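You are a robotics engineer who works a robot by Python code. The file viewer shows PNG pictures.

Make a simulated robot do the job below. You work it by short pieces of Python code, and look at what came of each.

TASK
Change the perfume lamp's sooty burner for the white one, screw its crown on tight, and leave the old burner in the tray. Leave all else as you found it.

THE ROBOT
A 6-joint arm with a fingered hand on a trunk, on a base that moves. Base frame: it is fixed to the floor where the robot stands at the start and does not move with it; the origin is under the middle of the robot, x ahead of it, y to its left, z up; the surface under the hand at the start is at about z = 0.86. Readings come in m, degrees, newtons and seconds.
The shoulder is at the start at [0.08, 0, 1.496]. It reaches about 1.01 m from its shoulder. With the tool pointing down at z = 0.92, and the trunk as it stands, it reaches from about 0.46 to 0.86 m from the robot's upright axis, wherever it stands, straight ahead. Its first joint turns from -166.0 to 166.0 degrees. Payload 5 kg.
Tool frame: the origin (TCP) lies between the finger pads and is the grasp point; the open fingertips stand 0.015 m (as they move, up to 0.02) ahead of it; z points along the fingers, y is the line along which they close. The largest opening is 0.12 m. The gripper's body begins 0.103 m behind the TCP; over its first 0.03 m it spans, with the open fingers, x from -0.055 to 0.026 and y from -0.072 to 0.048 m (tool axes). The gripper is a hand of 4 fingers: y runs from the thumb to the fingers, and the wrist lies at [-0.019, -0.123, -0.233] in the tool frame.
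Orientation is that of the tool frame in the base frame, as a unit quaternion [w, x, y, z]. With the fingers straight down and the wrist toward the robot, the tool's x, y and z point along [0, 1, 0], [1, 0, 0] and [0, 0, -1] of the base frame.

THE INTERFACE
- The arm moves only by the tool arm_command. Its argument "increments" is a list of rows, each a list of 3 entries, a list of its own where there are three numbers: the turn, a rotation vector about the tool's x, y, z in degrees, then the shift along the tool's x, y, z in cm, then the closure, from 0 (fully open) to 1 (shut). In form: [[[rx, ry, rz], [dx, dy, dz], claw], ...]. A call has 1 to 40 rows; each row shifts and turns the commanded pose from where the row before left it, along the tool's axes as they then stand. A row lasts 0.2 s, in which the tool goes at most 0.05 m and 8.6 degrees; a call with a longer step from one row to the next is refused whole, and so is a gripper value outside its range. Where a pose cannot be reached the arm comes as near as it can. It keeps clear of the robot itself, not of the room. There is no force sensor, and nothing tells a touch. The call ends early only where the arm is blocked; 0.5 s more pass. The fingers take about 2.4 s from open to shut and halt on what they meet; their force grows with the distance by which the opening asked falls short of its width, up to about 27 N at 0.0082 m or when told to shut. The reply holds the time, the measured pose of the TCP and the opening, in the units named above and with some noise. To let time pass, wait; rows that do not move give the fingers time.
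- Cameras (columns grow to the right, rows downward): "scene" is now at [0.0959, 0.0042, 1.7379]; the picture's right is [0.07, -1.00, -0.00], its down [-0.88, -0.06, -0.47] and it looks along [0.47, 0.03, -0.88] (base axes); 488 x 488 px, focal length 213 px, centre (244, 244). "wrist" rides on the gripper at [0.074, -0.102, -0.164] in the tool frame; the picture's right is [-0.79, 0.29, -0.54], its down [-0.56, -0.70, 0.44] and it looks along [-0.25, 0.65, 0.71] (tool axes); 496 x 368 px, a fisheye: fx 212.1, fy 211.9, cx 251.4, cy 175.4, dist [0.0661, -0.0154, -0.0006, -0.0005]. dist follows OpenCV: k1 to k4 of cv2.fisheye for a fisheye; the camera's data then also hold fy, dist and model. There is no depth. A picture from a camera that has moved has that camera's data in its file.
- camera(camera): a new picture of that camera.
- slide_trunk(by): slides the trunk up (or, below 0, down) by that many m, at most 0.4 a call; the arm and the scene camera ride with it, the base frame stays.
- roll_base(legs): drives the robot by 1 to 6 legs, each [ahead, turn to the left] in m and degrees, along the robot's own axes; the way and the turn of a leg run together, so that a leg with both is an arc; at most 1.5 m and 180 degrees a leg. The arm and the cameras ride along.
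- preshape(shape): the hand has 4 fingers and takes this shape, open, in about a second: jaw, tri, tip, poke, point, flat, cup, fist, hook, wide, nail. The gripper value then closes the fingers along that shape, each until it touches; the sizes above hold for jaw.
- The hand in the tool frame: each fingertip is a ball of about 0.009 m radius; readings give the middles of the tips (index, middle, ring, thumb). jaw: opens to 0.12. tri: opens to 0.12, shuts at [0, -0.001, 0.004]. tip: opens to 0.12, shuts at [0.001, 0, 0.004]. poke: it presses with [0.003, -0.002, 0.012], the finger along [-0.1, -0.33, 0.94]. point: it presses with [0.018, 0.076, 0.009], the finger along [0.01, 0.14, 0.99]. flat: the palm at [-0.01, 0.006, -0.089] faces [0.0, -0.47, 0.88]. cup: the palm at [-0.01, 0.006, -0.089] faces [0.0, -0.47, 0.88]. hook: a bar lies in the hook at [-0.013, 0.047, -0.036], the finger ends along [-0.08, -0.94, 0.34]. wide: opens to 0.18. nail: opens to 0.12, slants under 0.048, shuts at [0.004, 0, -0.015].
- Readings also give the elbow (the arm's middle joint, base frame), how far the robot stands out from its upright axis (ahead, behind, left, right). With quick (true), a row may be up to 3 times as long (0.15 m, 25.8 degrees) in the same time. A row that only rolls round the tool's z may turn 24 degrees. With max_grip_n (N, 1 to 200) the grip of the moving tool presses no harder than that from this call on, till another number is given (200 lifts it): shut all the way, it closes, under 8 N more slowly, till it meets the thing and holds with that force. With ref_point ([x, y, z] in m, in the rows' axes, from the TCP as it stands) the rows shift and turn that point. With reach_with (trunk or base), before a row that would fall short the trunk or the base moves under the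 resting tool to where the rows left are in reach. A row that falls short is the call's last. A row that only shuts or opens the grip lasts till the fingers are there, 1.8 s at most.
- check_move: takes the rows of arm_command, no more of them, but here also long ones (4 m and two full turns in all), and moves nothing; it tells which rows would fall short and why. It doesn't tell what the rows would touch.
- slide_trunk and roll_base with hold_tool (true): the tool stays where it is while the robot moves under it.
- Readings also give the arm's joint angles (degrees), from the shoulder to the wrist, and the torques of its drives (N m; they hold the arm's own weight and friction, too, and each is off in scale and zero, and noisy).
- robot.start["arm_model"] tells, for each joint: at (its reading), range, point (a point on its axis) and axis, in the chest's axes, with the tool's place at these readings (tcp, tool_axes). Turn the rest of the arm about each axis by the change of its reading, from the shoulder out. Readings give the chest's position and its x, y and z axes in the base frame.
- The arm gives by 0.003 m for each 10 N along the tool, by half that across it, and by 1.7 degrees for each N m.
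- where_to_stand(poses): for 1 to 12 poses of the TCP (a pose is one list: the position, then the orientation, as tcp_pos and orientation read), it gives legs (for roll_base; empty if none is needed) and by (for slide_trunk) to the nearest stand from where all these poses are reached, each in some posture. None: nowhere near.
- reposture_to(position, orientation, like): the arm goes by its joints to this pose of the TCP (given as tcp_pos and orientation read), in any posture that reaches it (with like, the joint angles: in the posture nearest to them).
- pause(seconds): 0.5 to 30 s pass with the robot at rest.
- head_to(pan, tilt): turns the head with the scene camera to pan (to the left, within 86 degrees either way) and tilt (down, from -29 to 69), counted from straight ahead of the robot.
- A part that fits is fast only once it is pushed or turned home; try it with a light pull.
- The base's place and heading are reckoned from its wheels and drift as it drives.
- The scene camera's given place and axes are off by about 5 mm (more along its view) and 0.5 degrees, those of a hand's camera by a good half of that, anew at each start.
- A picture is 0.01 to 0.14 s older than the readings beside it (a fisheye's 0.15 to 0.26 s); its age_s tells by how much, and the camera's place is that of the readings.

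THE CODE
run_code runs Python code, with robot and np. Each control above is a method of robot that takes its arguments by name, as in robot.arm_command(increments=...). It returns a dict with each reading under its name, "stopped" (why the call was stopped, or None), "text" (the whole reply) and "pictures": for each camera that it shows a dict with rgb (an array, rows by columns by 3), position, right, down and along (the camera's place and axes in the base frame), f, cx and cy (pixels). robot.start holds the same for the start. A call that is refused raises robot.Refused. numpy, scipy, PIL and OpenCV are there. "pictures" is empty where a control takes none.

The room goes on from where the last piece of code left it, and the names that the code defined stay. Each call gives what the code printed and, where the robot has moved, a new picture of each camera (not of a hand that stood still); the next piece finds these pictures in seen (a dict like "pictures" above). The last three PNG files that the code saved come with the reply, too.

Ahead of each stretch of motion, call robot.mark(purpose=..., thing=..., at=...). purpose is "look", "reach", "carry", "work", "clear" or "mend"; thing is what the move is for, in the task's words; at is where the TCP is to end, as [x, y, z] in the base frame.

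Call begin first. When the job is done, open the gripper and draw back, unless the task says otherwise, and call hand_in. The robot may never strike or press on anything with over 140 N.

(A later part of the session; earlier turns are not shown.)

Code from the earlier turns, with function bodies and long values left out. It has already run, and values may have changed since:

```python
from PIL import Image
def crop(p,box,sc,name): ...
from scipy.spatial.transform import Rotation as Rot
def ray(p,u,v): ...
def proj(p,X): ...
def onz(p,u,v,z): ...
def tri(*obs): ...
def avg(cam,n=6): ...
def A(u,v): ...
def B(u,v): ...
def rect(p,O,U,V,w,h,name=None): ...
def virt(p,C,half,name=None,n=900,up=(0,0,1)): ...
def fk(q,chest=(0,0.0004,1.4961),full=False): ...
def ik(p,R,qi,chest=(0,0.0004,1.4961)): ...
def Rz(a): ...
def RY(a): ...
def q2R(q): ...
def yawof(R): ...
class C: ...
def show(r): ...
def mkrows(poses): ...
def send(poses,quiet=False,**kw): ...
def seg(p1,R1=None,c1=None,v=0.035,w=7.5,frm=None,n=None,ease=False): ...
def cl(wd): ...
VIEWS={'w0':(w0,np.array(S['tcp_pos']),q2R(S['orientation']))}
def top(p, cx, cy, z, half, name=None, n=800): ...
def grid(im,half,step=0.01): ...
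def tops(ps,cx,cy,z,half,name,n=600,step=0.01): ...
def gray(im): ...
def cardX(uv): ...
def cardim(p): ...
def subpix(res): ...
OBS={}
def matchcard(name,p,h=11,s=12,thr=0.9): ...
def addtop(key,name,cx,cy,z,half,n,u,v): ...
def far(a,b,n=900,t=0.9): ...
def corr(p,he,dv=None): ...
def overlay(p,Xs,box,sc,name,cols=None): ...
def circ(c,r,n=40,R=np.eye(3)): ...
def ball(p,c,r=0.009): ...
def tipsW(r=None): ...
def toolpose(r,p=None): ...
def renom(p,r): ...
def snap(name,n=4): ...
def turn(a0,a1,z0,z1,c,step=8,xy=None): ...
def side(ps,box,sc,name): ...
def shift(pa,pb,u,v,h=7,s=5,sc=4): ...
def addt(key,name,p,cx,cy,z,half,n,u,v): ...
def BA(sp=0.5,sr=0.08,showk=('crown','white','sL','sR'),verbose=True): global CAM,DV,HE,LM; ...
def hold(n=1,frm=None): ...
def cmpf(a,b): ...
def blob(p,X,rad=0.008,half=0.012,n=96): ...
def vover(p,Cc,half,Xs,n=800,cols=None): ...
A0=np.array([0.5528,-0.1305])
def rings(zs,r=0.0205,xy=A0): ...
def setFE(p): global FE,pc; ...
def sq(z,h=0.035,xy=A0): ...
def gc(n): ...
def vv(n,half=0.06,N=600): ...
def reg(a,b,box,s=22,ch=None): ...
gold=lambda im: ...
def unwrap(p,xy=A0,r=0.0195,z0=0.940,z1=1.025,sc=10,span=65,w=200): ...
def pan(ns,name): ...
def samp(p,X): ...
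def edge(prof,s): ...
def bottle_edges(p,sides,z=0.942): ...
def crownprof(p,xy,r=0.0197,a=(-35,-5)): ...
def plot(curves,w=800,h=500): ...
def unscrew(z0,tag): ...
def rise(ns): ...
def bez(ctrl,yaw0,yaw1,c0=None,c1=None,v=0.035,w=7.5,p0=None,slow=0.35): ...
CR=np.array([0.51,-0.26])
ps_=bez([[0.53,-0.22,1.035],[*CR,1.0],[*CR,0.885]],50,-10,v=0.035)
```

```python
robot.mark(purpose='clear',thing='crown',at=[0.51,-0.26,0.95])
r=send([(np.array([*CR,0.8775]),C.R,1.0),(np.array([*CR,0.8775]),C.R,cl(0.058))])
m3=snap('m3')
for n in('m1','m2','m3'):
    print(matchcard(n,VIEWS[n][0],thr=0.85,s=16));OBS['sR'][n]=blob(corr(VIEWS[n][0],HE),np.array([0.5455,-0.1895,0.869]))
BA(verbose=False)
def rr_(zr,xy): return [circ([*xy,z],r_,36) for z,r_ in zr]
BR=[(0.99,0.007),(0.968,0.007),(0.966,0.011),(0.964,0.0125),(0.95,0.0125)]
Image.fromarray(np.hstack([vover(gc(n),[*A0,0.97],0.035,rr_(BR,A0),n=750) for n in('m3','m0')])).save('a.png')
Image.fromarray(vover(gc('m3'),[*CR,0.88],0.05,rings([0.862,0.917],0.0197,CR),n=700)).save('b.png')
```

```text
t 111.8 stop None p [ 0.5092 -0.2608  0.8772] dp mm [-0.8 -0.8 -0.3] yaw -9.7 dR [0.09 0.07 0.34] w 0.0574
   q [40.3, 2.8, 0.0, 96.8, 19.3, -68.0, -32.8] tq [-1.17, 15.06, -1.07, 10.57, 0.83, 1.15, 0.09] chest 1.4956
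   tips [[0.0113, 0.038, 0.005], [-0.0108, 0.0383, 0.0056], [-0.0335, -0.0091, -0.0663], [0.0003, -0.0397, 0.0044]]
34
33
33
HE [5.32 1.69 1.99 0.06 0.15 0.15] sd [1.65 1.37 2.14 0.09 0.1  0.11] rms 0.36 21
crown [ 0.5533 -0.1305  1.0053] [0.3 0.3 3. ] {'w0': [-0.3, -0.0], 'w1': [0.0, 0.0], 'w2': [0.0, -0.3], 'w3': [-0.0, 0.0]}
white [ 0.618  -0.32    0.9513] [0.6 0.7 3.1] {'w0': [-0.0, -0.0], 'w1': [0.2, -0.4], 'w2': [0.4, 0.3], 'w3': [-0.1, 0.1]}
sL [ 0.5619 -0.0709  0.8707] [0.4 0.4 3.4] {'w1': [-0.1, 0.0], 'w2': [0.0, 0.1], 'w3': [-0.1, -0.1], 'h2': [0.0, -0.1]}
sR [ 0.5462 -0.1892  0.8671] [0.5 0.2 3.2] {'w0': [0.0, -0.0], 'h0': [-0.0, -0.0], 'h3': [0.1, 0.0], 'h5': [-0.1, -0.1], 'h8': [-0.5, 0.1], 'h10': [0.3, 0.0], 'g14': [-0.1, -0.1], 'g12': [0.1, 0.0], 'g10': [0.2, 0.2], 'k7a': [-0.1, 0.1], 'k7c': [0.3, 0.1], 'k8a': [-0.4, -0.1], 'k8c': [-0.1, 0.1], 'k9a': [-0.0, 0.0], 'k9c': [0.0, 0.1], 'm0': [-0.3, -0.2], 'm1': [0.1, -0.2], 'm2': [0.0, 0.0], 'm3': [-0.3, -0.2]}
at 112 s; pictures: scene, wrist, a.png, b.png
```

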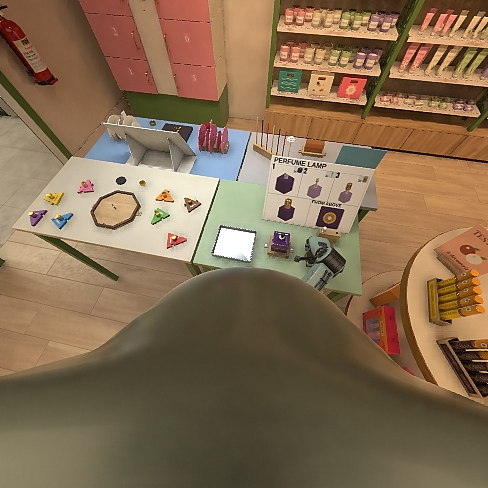

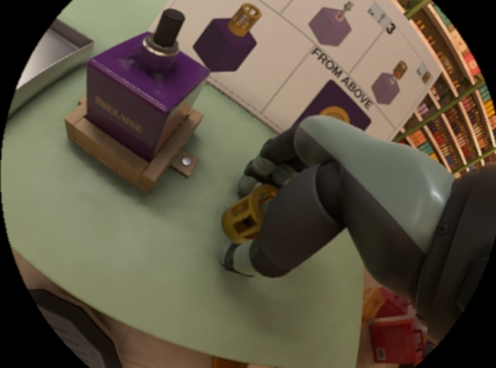

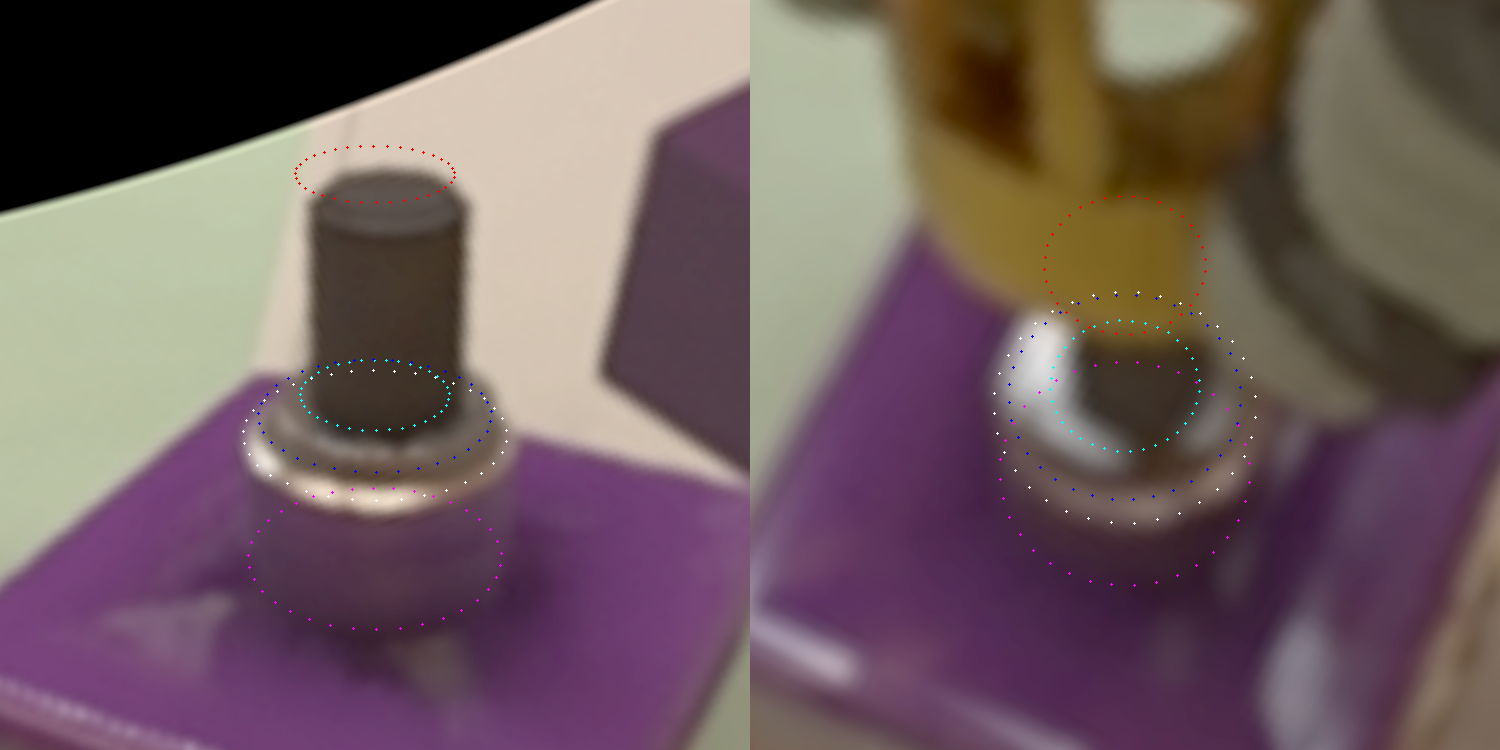

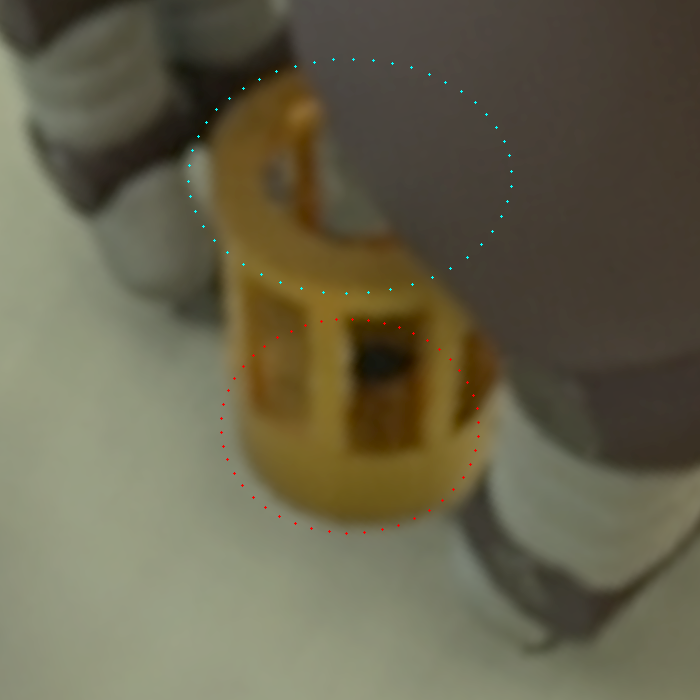

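```python
N0=np.array([0.5535,-0.1310])
yw=-10
G=np.array([*N0,0.9835])-0.0015*RY(yw)[:,1]
ps_=seg([*CR,0.93],v=0.02)
robot.mark(purpose='reach',thing='sooty burner',at=G.tolist())
ps_+=bez([[*CR,1.04],[G[0],G[1]-0.03,1.08],[G[0],G[1],1.04],G],-10,yw,c0=cl(0.058),c1=cl(0.042),p0=ps_[-1][0],v=0.035,slow=0.4)
print(np.array([p for p,_,_ in ps_]).round(3))
r=send(ps_+hold(2,ps_[-1]))
n0=snap('n0');matchcard('n0',n0,thr=0.85,s=16);BA(verbose=False,showk=())
BR=[(0.9875,0.007),(0.967,0.007),(0.9665,0.011),(0.9635,0.0127)]
T=tipsW();Image.fromarray(vover(gc('n0'),[*A0,0.975],0.045,rr_(BR,N0)+[np.vstack([ball(gc('n0'),T[i]) for i in(0,1,3)])],n=900)).save('a.png')
```

```text
[[ 0.51  -0.26   0.895]
 [ 0.51  -0.26   0.912]
 [ 0.51  -0.26   0.93 ]
 [ 0.51  -0.259  0.945]
 [ 0.512 -0.256  0.964]
 [ 0.515 -0.248  0.987]
 [ 0.521 -0.233  1.013]
 [ 0.53  -0.209  1.035]
 [ 0.54  -0.178  1.045]
 [ 0.548 -0.151  1.037]
 [ 0.551 -0.136  1.017]
 [ 0.552 -0.132  0.999]
 [ 0.552 -0.131  0.984]]
t 114.9 stop None p [ 0.5525 -0.1282  0.9828] dp mm [ 0.5  2.5 -0.7] yaw -9.7 dR [0.09 0.07 0.34] w 0.0423
   q [20.1, 1.8, 0.0, 116.2, 6.3, -81.7, -9.2] tq [-0.74, 13.6, -0.97, 10.71, 0.48, 1.54, 0.05] chest 1.4956
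   tips [[0.0111, 0.0297, 0.0051], [-0.0114, 0.0299, 0.0054], [-0.0326, -0.0085, -0.0645], [0.0005, -0.0308, 0.0035]]
HE [5.21 1.58 2.01 0.04 0.17 0.17] sd [1.65 1.37 2.14 0.09 0.09 0.11] rms 0.35 21
at 115 s; pictures: scene, wrist, a.png
```

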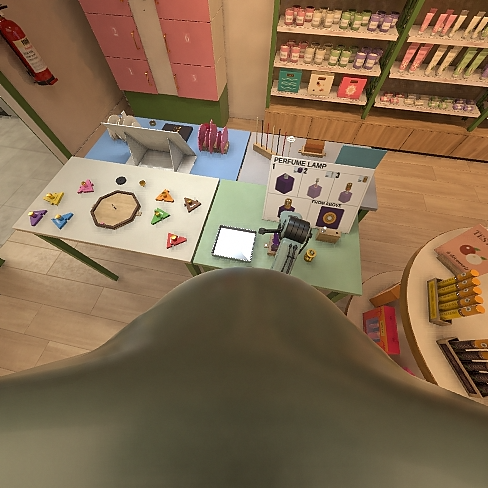

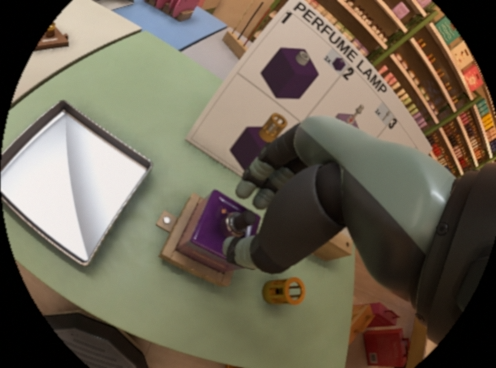

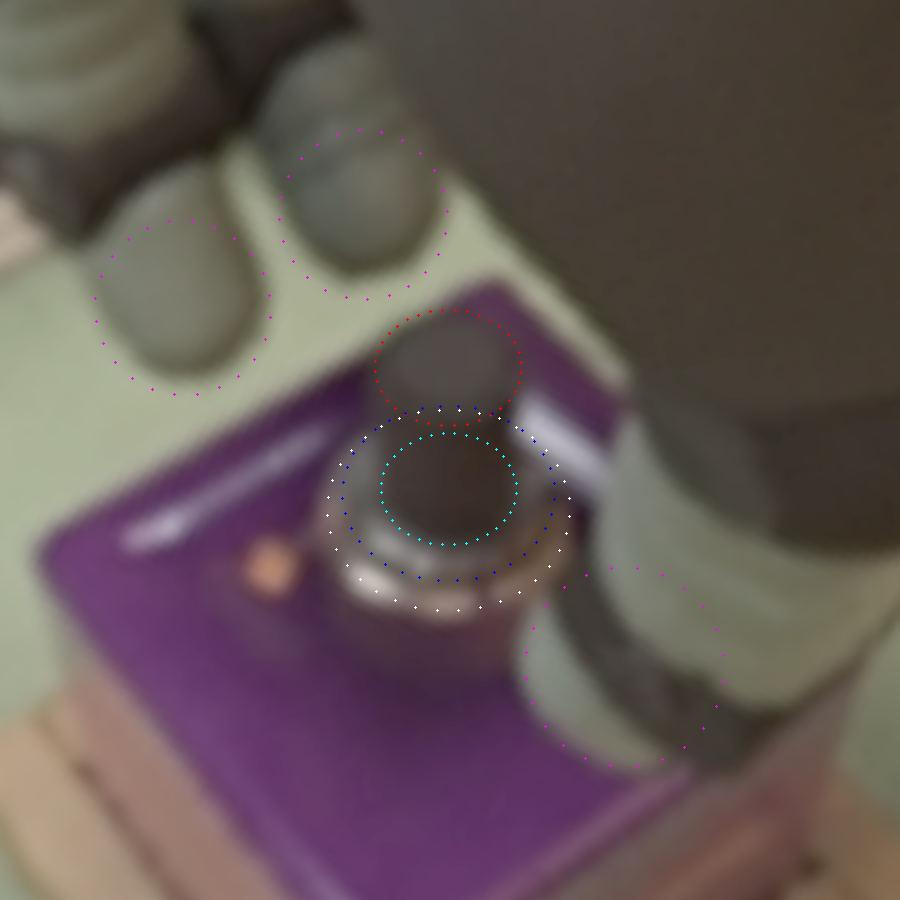

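```python
def vback(p,Cc,half,u,v,n):
    Cc=np.array(Cc,float);d=Cc-p['position'];d/=np.linalg.norm(d);r=np.cross(d,(0,0,1));r/=np.linalg.norm(r);dn=np.cross(d,r)
    return proj(p,Cc+half*r*(2*u/(n-1)-1)+half*dn*(2*v/(n-1)-1))[0]
OBS['sL']['n0']=blob(corr(n0,HE),LM['sL']);uvb=vback(gc('n0'),[*A0,0.975],0.045,446,369,900);BA(verbose=False,showk=('sL',))
print(DV['n0'].round(2))
def intool(n,uv,z):
    p=VIEWS[n][0];X=onz(corr(p,HE),*uv,z);return (p['tR'].T@(X-p['tp'])*1000).round(1)
print(intool('n0',uvb,0.9875),onz(gc('n0'),*uvb,0.9875).round(4),fk(C.last['joint angles'],np.array(C.last['chest position']))[0].round(4))
```

```text
HE [5.19 1.57 2.01 0.04 0.18 0.17] sd [1.65 1.37 2.14 0.09 0.09 0.11] rms 0.35 21
sL [ 0.562  -0.071   0.8708] [0.3 0.3 3.2] {'w1': [-0.1, 0.0], 'w2': [0.1, 0.1], 'w3': [-0.0, -0.1], 'h2': [0.1, -0.1], 'n0': [-0.1, -0.0]}
[-0.31  0.2   0.01 -0.02  0.02 -0.02]
[-2.2  1.6 -4.7] [ 0.5534 -0.1305  0.9875] [ 0.5509 -0.1282  0.982 ]
at 115 s; pictures: none, as the robot has not moved
```

```python
G2=C.p-0.002*C.R[:,0]+[0,0,0.0005]
r=send([(G2,C.R,C.c),(G2,C.R,1.0)],max_grip_n=15)
n1=snap('n1')
robot.mark(purpose='carry',thing='sooty burner',at=[0.56,0.07,0.90])
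ps_=seg(G2+[0,0,0.012],v=0.004)
r=send(ps_+hold(1,ps_[-1]))
n2=snap('n2')
Image.fromarray(np.hstack([vover(gc(n),[*A0,0.975],0.04,[],n=750) for n in('n1','n2')])).save('a.png')
```

```text
t 117.0 stop None p [ 0.5521 -0.1311  0.9831] dp mm [ 0.4  1.6 -0.9] yaw -9.7 dR [0.09 0.07 0.34] w 0.006
   q [20.5, 2.0, 0.0, 116.0, 6.6, -81.6, -9.6] tq [-0.8, 13.61, -0.9, 10.32, 0.35, 1.38, 0.07] chest 1.4956
   tips [[0.0116, 0.0092, 0.005], [-0.0115, 0.0091, 0.004], [-0.0335, -0.0082, -0.0694], [0.0007, -0.0144, 0.0027]]
t 118.0 stop None p [ 0.5518 -0.1314  0.9954] dp mm [ 0.1  1.3 -0.6] yaw -9.7 dR [ 0.07 -0.09  0.34] w 0.006
   q [20.5, 2.7, 0.0, 117.6, 6.5, -83.8, -9.3] tq [-1.07, 14.63, -1.19, 10.16, 0.44, 1.26, 0.08] chest 1.4956
   tips [[0.0116, 0.0092, 0.005], [-0.0131, 0.0076, 0.0041], [-0.0329, -0.0059, -0.0766], [0.0007, -0.0144, 0.0027]]
at 118 s; pictures: scene, wrist, a.png
```

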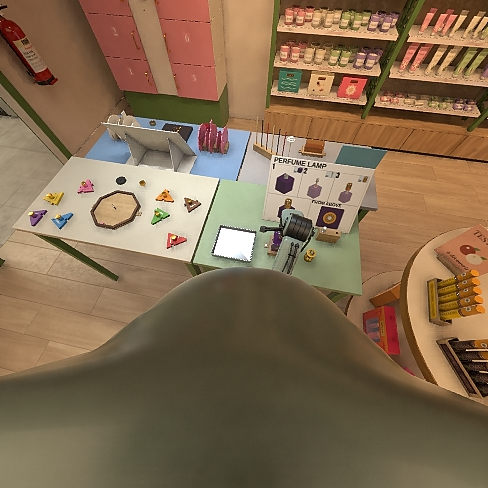

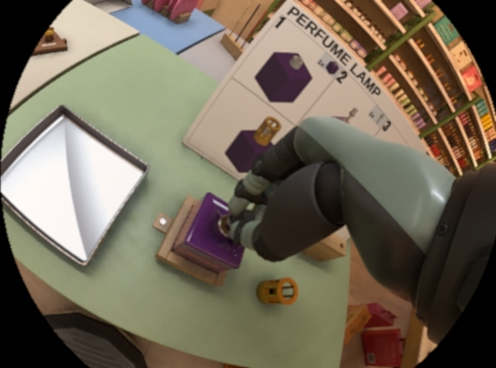

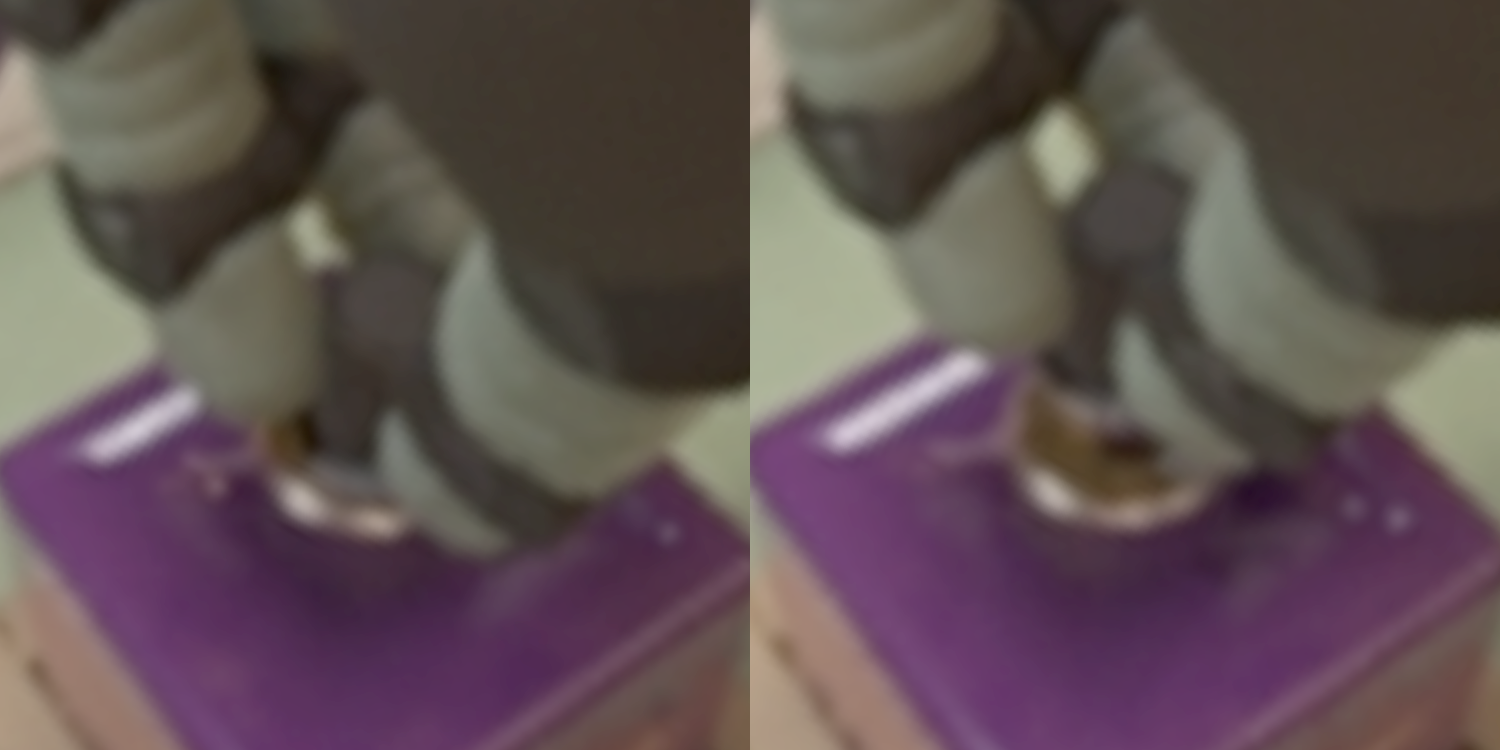

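```python
ps_=seg(G2+[0,0,0.085],v=0.0125)
r=send(ps_+hold(2,ps_[-1]))
n3=snap('n3');matchcard('n3',n3,thr=0.85,s=16);OBS['sL']['n3']=blob(corr(n3,HE),LM['sL']);BA(verbose=False,showk=())
Image.fromarray(vover(gc('n3'),[*A0,1.0],0.05,[np.array([[*N0,z] for z in np.arange(0.964,1.06,0.01)])],n=1000)).save('a.png')
s4=avg('scene');crop(s4,(255,200,325,265),14,'b.png')
```

```text
t 119.7 stop None p [ 0.5508 -0.1329  1.0684] dp mm [-0.9 -0.2 -0.6] yaw -9.7 dR [ 0.07 -0.09  0.34] w 0.006
   q [20.6, 8.0, 0.0, 125.0, 6.6, -96.4, -8.0] tq [-1.38, 16.35, -1.15, 9.28, 0.36, 1.35, 0.1] chest 1.4956
   tips [[0.0116, 0.0092, 0.005], [-0.0131, 0.0076, 0.0041], [-0.0329, -0.0059, -0.0766], [0.0007, -0.0144, 0.0027]]
HE [5.2  1.63 2.   0.04 0.16 0.16] sd [1.65 1.37 2.14 0.09 0.09 0.11] rms 0.35 21
at 120 s; pictures: scene, wrist, a.png, b.png
```

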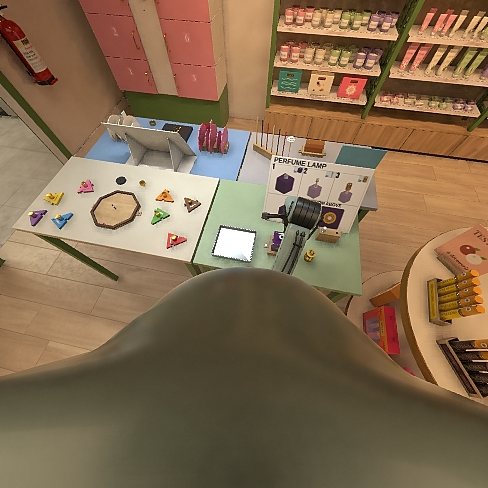

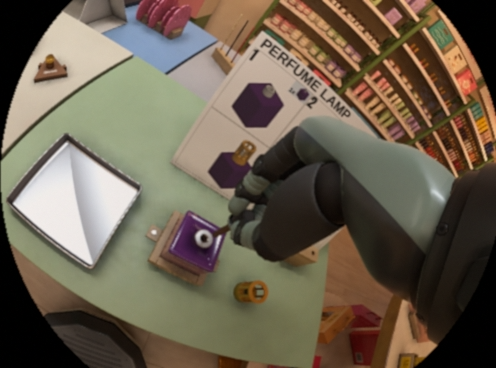

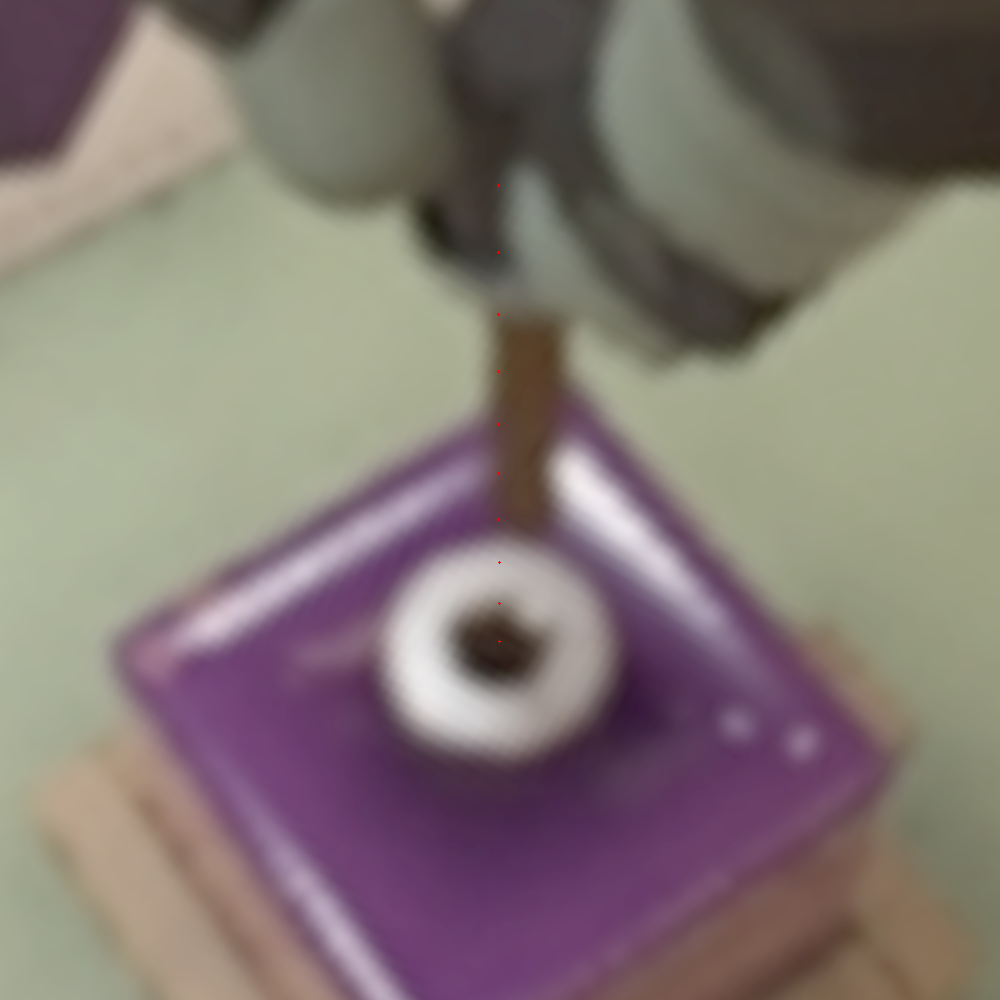

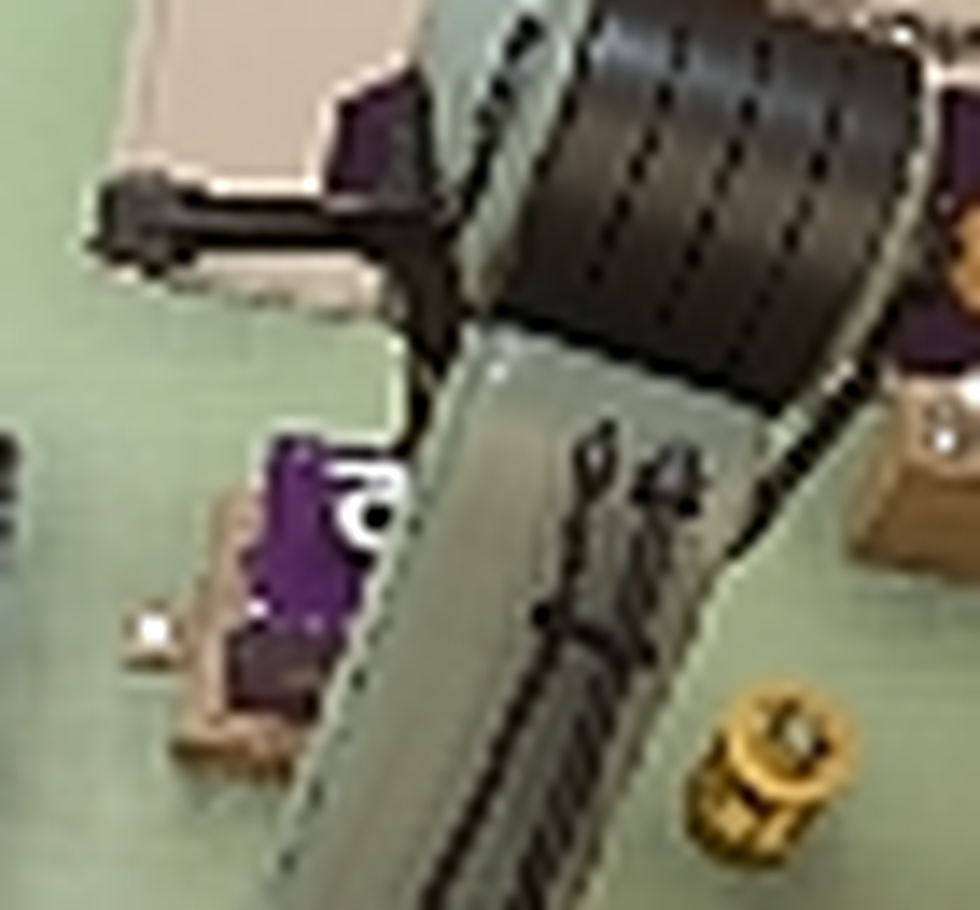

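```python
uvh=vback(gc('n3'),[*A0,1.0],0.05,497,648,1000);print('neck',onz(gc('n3'),*uvh,0.964).round(4))
uvt=vback(gc('n3'),[*A0,1.0],0.05,521,515,1000);print('tip in tool',intool('n3',uvt,1.0684-0.074))
def RT(psi,th):
    a,t=np.radians(psi),np.radians(th);z=np.array([np.sin(t)*np.cos(a),np.sin(t)*np.sin(a),-np.cos(t)]);x=np.array([np.cos(t)*np.cos(a),np.cos(t)*np.sin(a),np.sin(t)]);return np.c_[x,np.cross(z,x),z]
def bezR(ctrl,R1,c0=None,c1=None,v=0.035,w=7.5,p0=None,R0_=None,slow=0.3,t0=0,t1=1):
    R0_=C.R if R0_ is None else R0_;rv=Rot.from_matrix(R0_.T@R1).as_rotvec();ang=np.degrees(np.linalg.norm(rv))/(t1-t0)
    b=bez(ctrl,0,1e-3*ang,c0,c1,v,w*1e-3,p0,slow);out=[]
    for p,R,c in b:
        u=yawof(R)/(1e-3*ang);u=np.clip((u-t0)/(t1-t0),0,1);out.append((p,R0_@Rot.from_rotvec(rv*u).as_matrix(),c))
    return out
TP=np.array([0.552,0.092,0.901])
for psi in(45,55,65):
    q,e=ik(TP,RT(psi,63),C.last['joint angles']);print(psi,q.round(0),round(e,2),[x.round(3) for x in fk(q,full=True)[2][3:6]])
ps_=bezR([[0.552,-0.02,1.07],[TP[0],TP[1],1.02],TP],RT(50,63),v=0.035,t1=0.85)
print(robot.check_move(increments=mkrows(ps_))['text'])
q=C.last['joint angles']
for p,R,c in ps_:
    q,e=ik(p,R,q);print(p.round(3),q.round(0),round(e,2),'tip',(p+0.074*R[:,2]).round(3),'palm',(p+R@[-0.055,0.048,-0.103]).round(3))
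tops([gc('n0'),gc('m0')],0.553,0.078,0.886,0.12,'a.png',n=700,step=0.02)
```

```text
neck [ 0.553  -0.1303  0.964 ]
tip in tool [-0.2  1.7 74. ]
45 [ -6. -18.   0.  96.  -8.  -9.  82.] 0.0 [array([-0.011, -0.009,  1.098]), array([8.700e-02, 1.000e-03, 1.037e+00]), array([0.312, 0.026, 0.989])]
55 [  4. -16.   0.  95.  58. -20.   9.] 0.0 [array([0.002, 0.005, 1.095]), array([ 1.010e-01, -1.000e-03,  1.035e+00]), array([ 0.327, -0.015,  0.989])]
65 [ 11. -13.   0.  92.  68. -36.  -6.] 0.0 [array([0.028, 0.011, 1.091]), array([ 0.126, -0.009,  1.032]), array([ 0.349, -0.052,  0.989])]
would fall short: row 10, 11, 12, 13, 14, 15 (row 10: the arm would meet the robot's body; short by 0.015 m and 4.0 degrees; the last pose is in reach with the trunk moved by 0.05 m; with reach_with the robot looks for a place from which the rows are in reach)
fingertips at the last pose, as now bent (base frame): [[0.565, 0.094, 0.909], [0.557, 0.086, 0.888], [0.493, 0.032, 0.907], [0.543, 0.104, 0.9]]
[ 0.552 -0.118  1.069] [ 20.   7.   0. 126.   8. -95.  -4.] 0.0 tip [ 0.554 -0.114  0.995] palm [ 0.585 -0.187  1.169]
[ 0.552 -0.102  1.068] [ 20.   5.   0. 127.  10. -94.  -0.] 0.0 tip [ 0.556 -0.093  0.995] palm [ 0.58  -0.178  1.165]
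[ 0.552 -0.084  1.066] [ 19.   3.   0. 127.  11. -91.   4.] 0.0 tip [ 0.559 -0.071  0.994] palm [ 0.575 -0.167  1.158]
[ 0.552 -0.064  1.063] [ 18.   1.   0. 128.  13. -88.   9.] 0.0 tip [ 0.562 -0.046  0.992] palm [ 0.569 -0.155  1.149]
[ 0.552 -0.042  1.058] [ 17.  -2.   0. 128.  15. -83.  14.] 0.0 tip [ 0.566 -0.018  0.989] palm [ 0.562 -0.14   1.136]
[ 0.552 -0.018  1.05 ] [ 15.  -5.   0. 128.  16. -77.  20.] 0.0 tip [0.57  0.012 0.984] palm [ 0.554 -0.123  1.119]
[0.552 0.007 1.039] [ 13.  -9.   0. 127.  18. -69.  25.] 0.0 tip [0.574 0.042 0.978] palm [ 0.546 -0.105  1.097]
[0.552 0.03  1.025] [ 10. -13.   0. 124.  19. -59.  30.] 0.0 tip [0.579 0.07  0.968] palm [ 0.538 -0.087  1.071]
[0.552 0.05  1.007] [  7. -16.   0. 121.  20. -49.  35.] 0.0 tip [0.583 0.094 0.957] palm [ 0.53 -0.07  1.04]
[0.552 0.066 0.988] [  5. -18.   0. 116.  22. -39.  39.] 0.0 tip [0.587 0.113 0.943] palm [ 0.524 -0.055  1.009]
[0.552 0.078 0.968] [  2. -19.   0. 111.  24. -29.  42.] 0.0 tip [0.591 0.127 0.929] palm [ 0.518 -0.044  0.977]
[0.552 0.085 0.949] [  1. -19.   0. 106.  29. -20.  42.] 0.0 tip [0.594 0.136 0.915] palm [ 0.514 -0.035  0.948]
[0.552 0.089 0.932] [ -0. -19.   0. 102.  31. -17.  40.] 0.0 tip [0.594 0.14  0.898] palm [ 0.514 -0.031  0.929]
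[0.552 0.091 0.916] [ -1. -18.   0.  99.  34. -15.  36.] 0.0 tip [0.594 0.142 0.882] palm [ 0.514 -0.029  0.914]
[0.552 0.092 0.901] [ -1. -18.   0.  96.  40. -13.  31.] 0.0 tip [0.594 0.143 0.867] palm [ 0.514 -0.028  0.899]
at 120 s; pictures: scene, wrist, a.png
```

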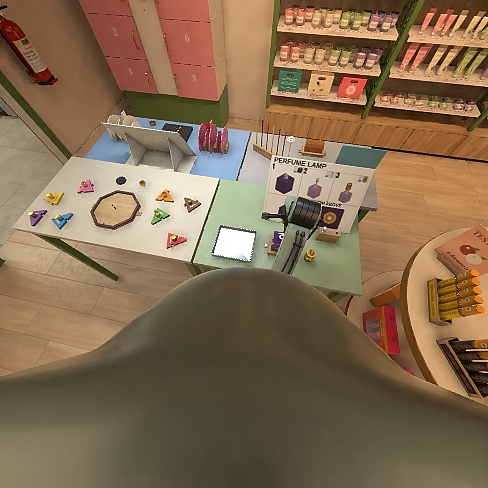

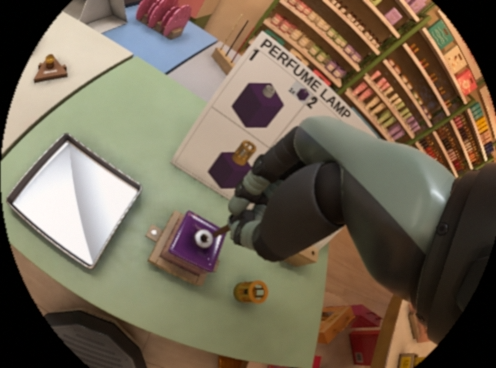

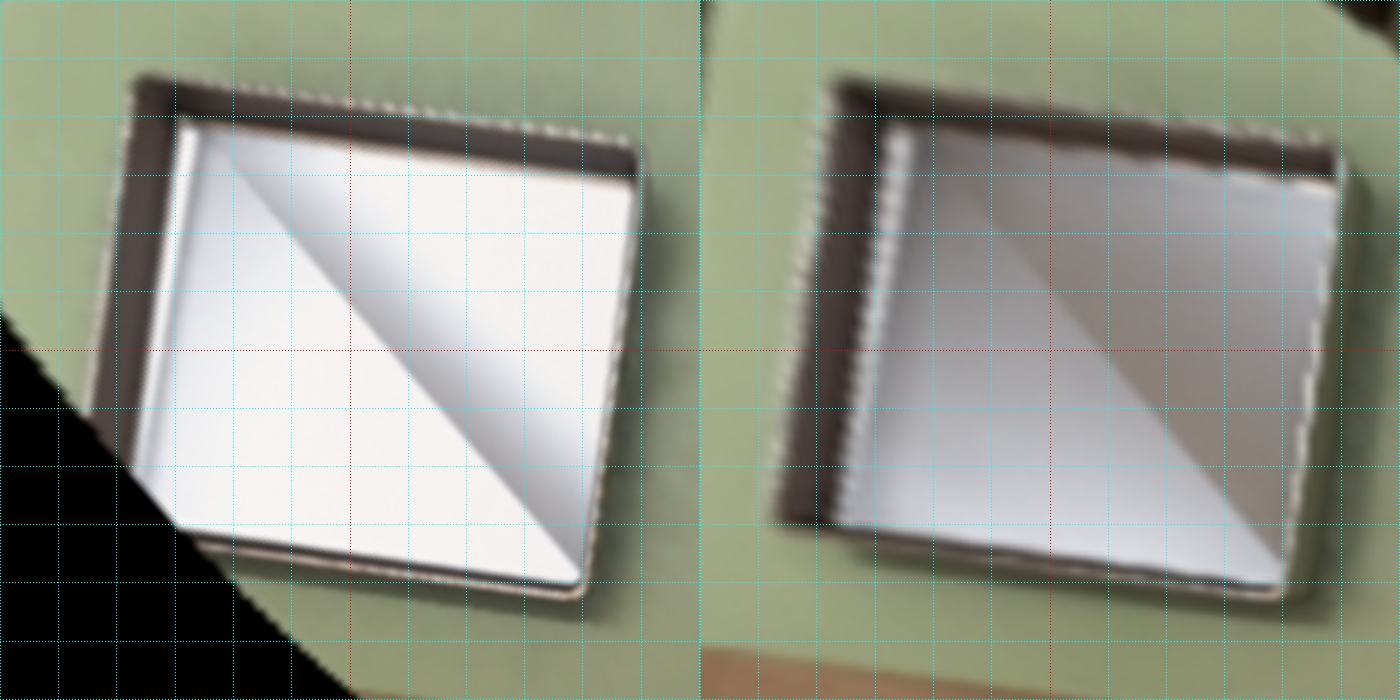

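```python
for dz in(0,0.06):
    ch=(0,0.0004,1.4956+dz)
    for sg in(1,-1):
        q=np.array([20,2,0,116,6,-81,-9.])
        for a in range(0,140,2):
            q1,e=ik(np.array([0.553,-0.1305,0.972]),RY(sg*a),q,ch)
            if e>0.01 or abs(q1[5])>113.8: break
            q=q1
        print(dz,sg*(a-2),q.round(0))
    for psi,th,TPx in((50,63,(0.552,0.092)),(58,60,(0.57,0.09)),(55,60,(0.575,0.095))):
        p=np.array([*TPx,0.864+0.074*np.cos(np.radians(th))+0.003]);R=RT(psi,th)
        q,e=ik(p,R,[2,-16,0,100,40,-25,30],ch);print('  ',psi,th,q.round(0),round(e,2),'tip',(p+0.074*R[:,2]).round(3),'palm',(p+R@[-0.055,0.048,-0.103]).round(3),'back',(p+R@[-0.06,0.02,-0.155]).round(3),'knuckle',(p+R@[-0.047,0.045,-0.05]).round(3))
```

```text
0 76 [  29.   23.    0.   86.   39. -113.  -90.]
0 -100 [   1.   15.    0.   97.  -40. -113.   83.]
   50 63 [ -1. -18.   0.  96.  40. -13.  31.] 0.0 tip [0.594 0.143 0.867] palm [ 0.514 -0.028  0.898] back [ 0.461 -0.048  0.918] knuckle [0.544 0.013 0.881]
   58 60 [  5. -13.   0.  95.  52. -26.  13.] 0.0 tip [0.604 0.144 0.867] palm [ 0.549 -0.034  0.908] back [ 0.5  -0.06  0.93] knuckle [0.573 0.01  0.888]
   55 60 [  2. -14.   0.  95.  43. -21.  24.] 0.0 tip [0.612 0.147 0.867] palm [ 0.547 -0.028  0.908] back [ 0.497 -0.051  0.93 ] knuckle [0.574 0.014 0.888]
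0.06 96 [  26.   28.    0.   68.   34. -113. -114.]
0.06 -118 [   1.   19.    0.   80.  -36. -114.  106.]
   50 63 [ -1. -14.   0.  82.  93.  -8. -23.] 0.0 tip [0.594 0.143 0.867] palm [ 0.514 -0.028  0.898] back [ 0.461 -0.048  0.918] knuckle [0.544 0.013 0.881]
   58 60 [  5. -10.   0.  82.  72. -21. -10.] 0.0 tip [0.604 0.144 0.867] palm [ 0.549 -0.034  0.908] back [ 0.5  -0.06  0.93] knuckle [0.573 0.01  0.888]
   55 60 [  2. -11.   0.  82.  68. -15.  -3.] 0.0 tip [0.612 0.147 0.867] palm [ 0.547 -0.028  0.908] back [ 0.497 -0.051  0.93 ] knuckle [0.574 0.014 0.888]
at 120 s; pictures: none, as the robot has not moved
```

```python
TP=np.array([0.573,0.092,0.9045])
ps_=bezR([[0.58,-0.02,1.06],[TP[0]+0.01,TP[1],1.0],TP],RT(56,60),v=0.035,t1=0.92)
tx=robot.check_move(increments=mkrows(ps_))['text'];print(tx)
q=C.last['joint angles']
for p,R,c in ps_:
    q,e=ik(p,R,q);print(p.round(3),q.round(0),round(e,2),'tip',(p+0.074*R[:,2]).round(3),'palm',(p+R@[-0.055,0.048,-0.103]).round(3),'back',(p+R@[-0.06,0.02,-0.155]).round(3))
if tx.startswith('every row'):
    robot.mark(purpose='carry',thing='sooty burner',at=TP.tolist())
    r=send(ps_+hold(1,ps_[-1]))
    t0=snap('t0');crop(t0,(130,130,330,310),5,'a.png')
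    s4=avg('scene');crop(s4,(195,205,305,285),9,'b.png')
```

```text
every row is in reach
fingertips at the last pose, as now bent (base frame): [[0.586, 0.096, 0.912], [0.578, 0.086, 0.892], [0.521, 0.027, 0.914], [0.562, 0.102, 0.903]]
[ 0.556 -0.116  1.067] [ 20.   7.   0. 125.   8. -95.  -4.] 0.0 tip [ 0.557 -0.112  0.993] palm [ 0.589 -0.186  1.167] back [ 0.56  -0.188  1.219]
[ 0.559 -0.099  1.065] [ 19.   6.   0. 125.  10. -93.   0.] 0.0 tip [ 0.563 -0.09   0.991] palm [ 0.589 -0.175  1.161] back [ 0.558 -0.18   1.211]
[ 0.564 -0.078  1.061] [ 18.   5.   0. 125.  12. -90.   5.] 0.0 tip [ 0.57  -0.064  0.988] palm [ 0.588 -0.162  1.152] back [ 0.555 -0.17   1.201]
[ 0.568 -0.055  1.055] [ 17.   2.   0. 125.  14. -86.  10.] 0.0 tip [ 0.577 -0.035  0.984] palm [ 0.586 -0.147  1.139] back [ 0.551 -0.158  1.186]
[ 0.571 -0.029  1.046] [ 15.  -0.   0. 124.  16. -81.  15.] 0.0 tip [ 0.584 -0.003  0.978] palm [ 0.583 -0.13   1.121] back [ 0.546 -0.143  1.166]
[ 0.575 -0.002  1.033] [ 13.  -3.   0. 123.  18. -74.  20.] 0.0 tip [0.591 0.03  0.969] palm [ 0.579 -0.11   1.099] back [ 0.54  -0.127  1.14 ]
[0.577 0.024 1.018] [ 11.  -7.   0. 120.  20. -65.  25.] 0.0 tip [0.598 0.062 0.958] palm [ 0.575 -0.09   1.072] back [ 0.533 -0.109  1.109]
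[0.578 0.047 0.999] [  9.  -9.   0. 117.  22. -56.  29.] 0.0 tip [0.603 0.09  0.945] palm [ 0.569 -0.072  1.041] back [ 0.525 -0.093  1.075]
[0.578 0.066 0.979] [  7. -12.   0. 112.  25. -46.  31.] 0.0 tip [0.607 0.113 0.93 ] palm [ 0.563 -0.056  1.008] back [ 0.517 -0.078  1.038]
[0.577 0.079 0.958] [  5. -13.   0. 108.  30. -37.  31.] 0.0 tip [0.609 0.129 0.914] palm [ 0.558 -0.044  0.977] back [ 0.51  -0.068  1.003]
[0.576 0.087 0.939] [  4. -14.   0. 103.  36. -30.  28.] 0.0 tip [0.611 0.139 0.9  ] palm [ 0.553 -0.037  0.948] back [ 0.503 -0.06   0.971]
[0.575 0.091 0.921] [  3. -14.   0.  98.  43. -25.  24.] 0.0 tip [0.61  0.144 0.884] palm [ 0.549 -0.033  0.925] back [ 0.499 -0.057  0.947]
[0.573 0.092 0.904] [  3. -14.   0.  95.  47. -23.  19.] 0.0 tip [0.609 0.145 0.867] palm [ 0.548 -0.032  0.908] back [ 0.498 -0.055  0.93 ]
t 123.0 stop None p [0.5738 0.0915 0.9033] dp mm [ 0.8 -0.5 -1.2] yaw -33.8 dR [-0.01  0.12  0.26] w 0.0054
   q [3.3, -13.4, 0.0, 95.1, 46.9, -23.4, 18.8] tq [-0.97, 7.28, -0.94, 11.51, 0.64, 1.26, 0.0] chest 1.4956
   tips [[0.0111, 0.008, 0.0053], [-0.0131, 0.0076, 0.0041], [-0.0332, -0.0053, -0.0775], [0.0007, -0.0144, 0.0027]]
at 123 s; pictures: scene, wrist, a.png, b.png
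```

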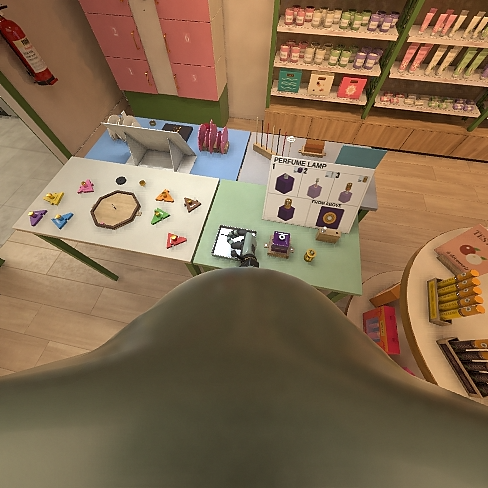

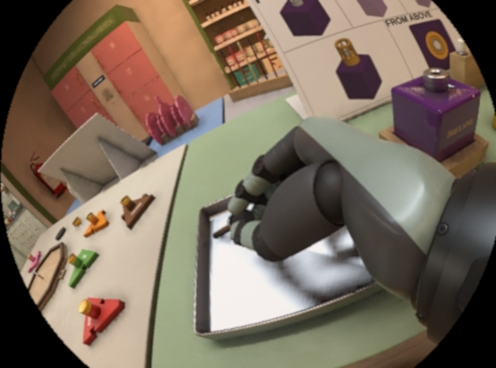

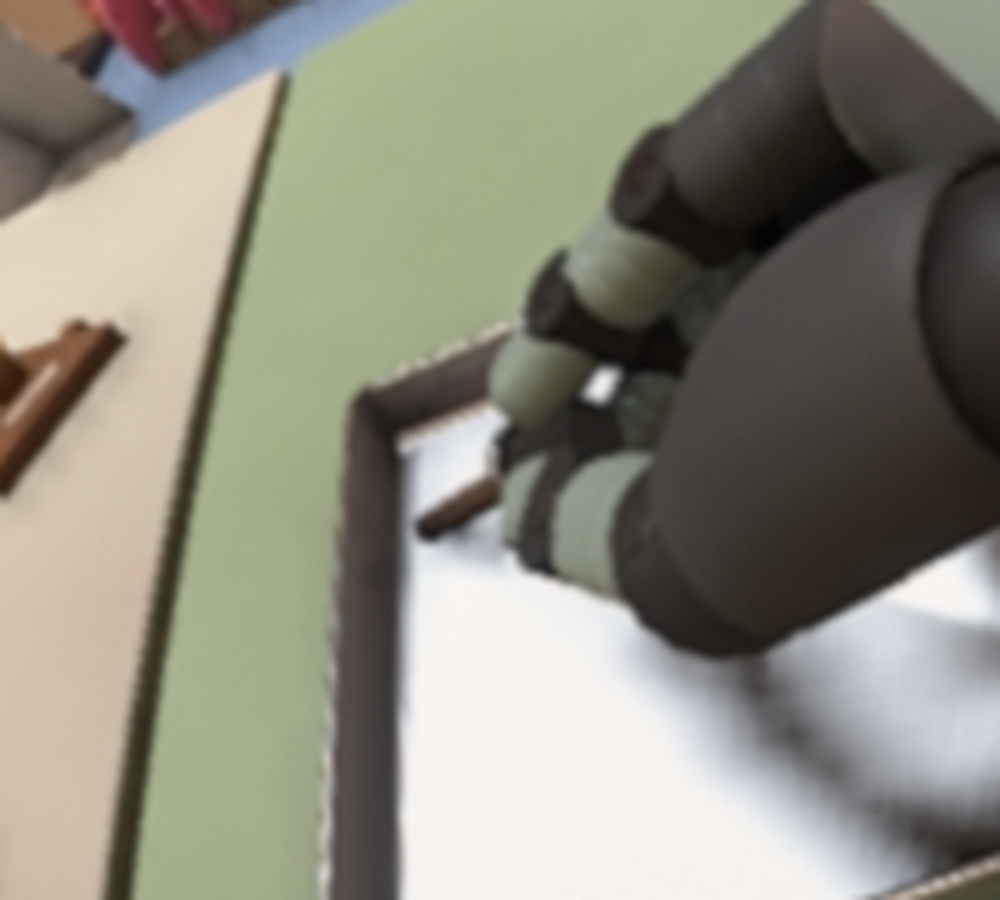

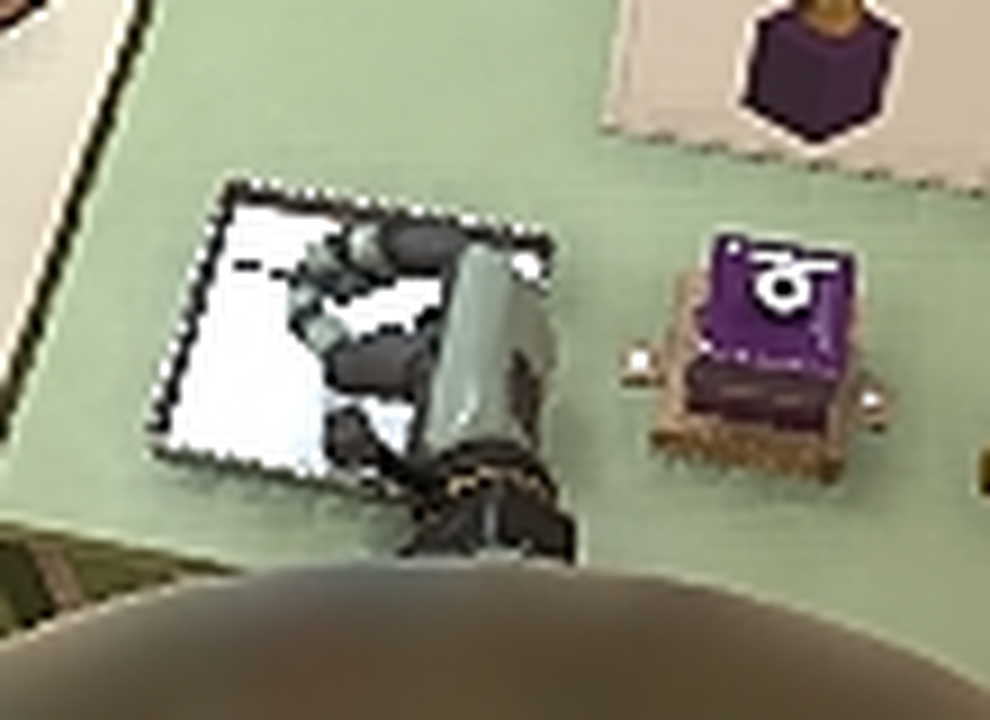

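```python
p1=C.p-[0,0,0.003]
robot.mark(purpose='clear',thing='sooty burner',at=(p1+[0,0,0.06]).tolist())
r=send([(p1,C.R,1.0),(p1,C.R,cl(0.042))])
t1=snap('t1');crop(t1,(130,130,330,310),5,'a.png')
```

```text
t 124.9 stop None p [0.5732 0.0923 0.9012] dp mm [ 0.2  0.3 -0.3] yaw -33.8 dR [-0.01  0.12  0.26] w 0.0419
   q [3.3, -13.3, 0.0, 94.6, 47.6, -23.1, 18.0] tq [-1.26, 7.63, -0.93, 11.17, 0.63, 1.31, -0.03] chest 1.4956
   tips [[0.0109, 0.0302, 0.0048], [-0.0115, 0.0302, 0.0039], [-0.0331, -0.008, -0.0655], [0.0005, -0.0307, 0.004]]
at 125 s; pictures: scene, wrist, a.png
```

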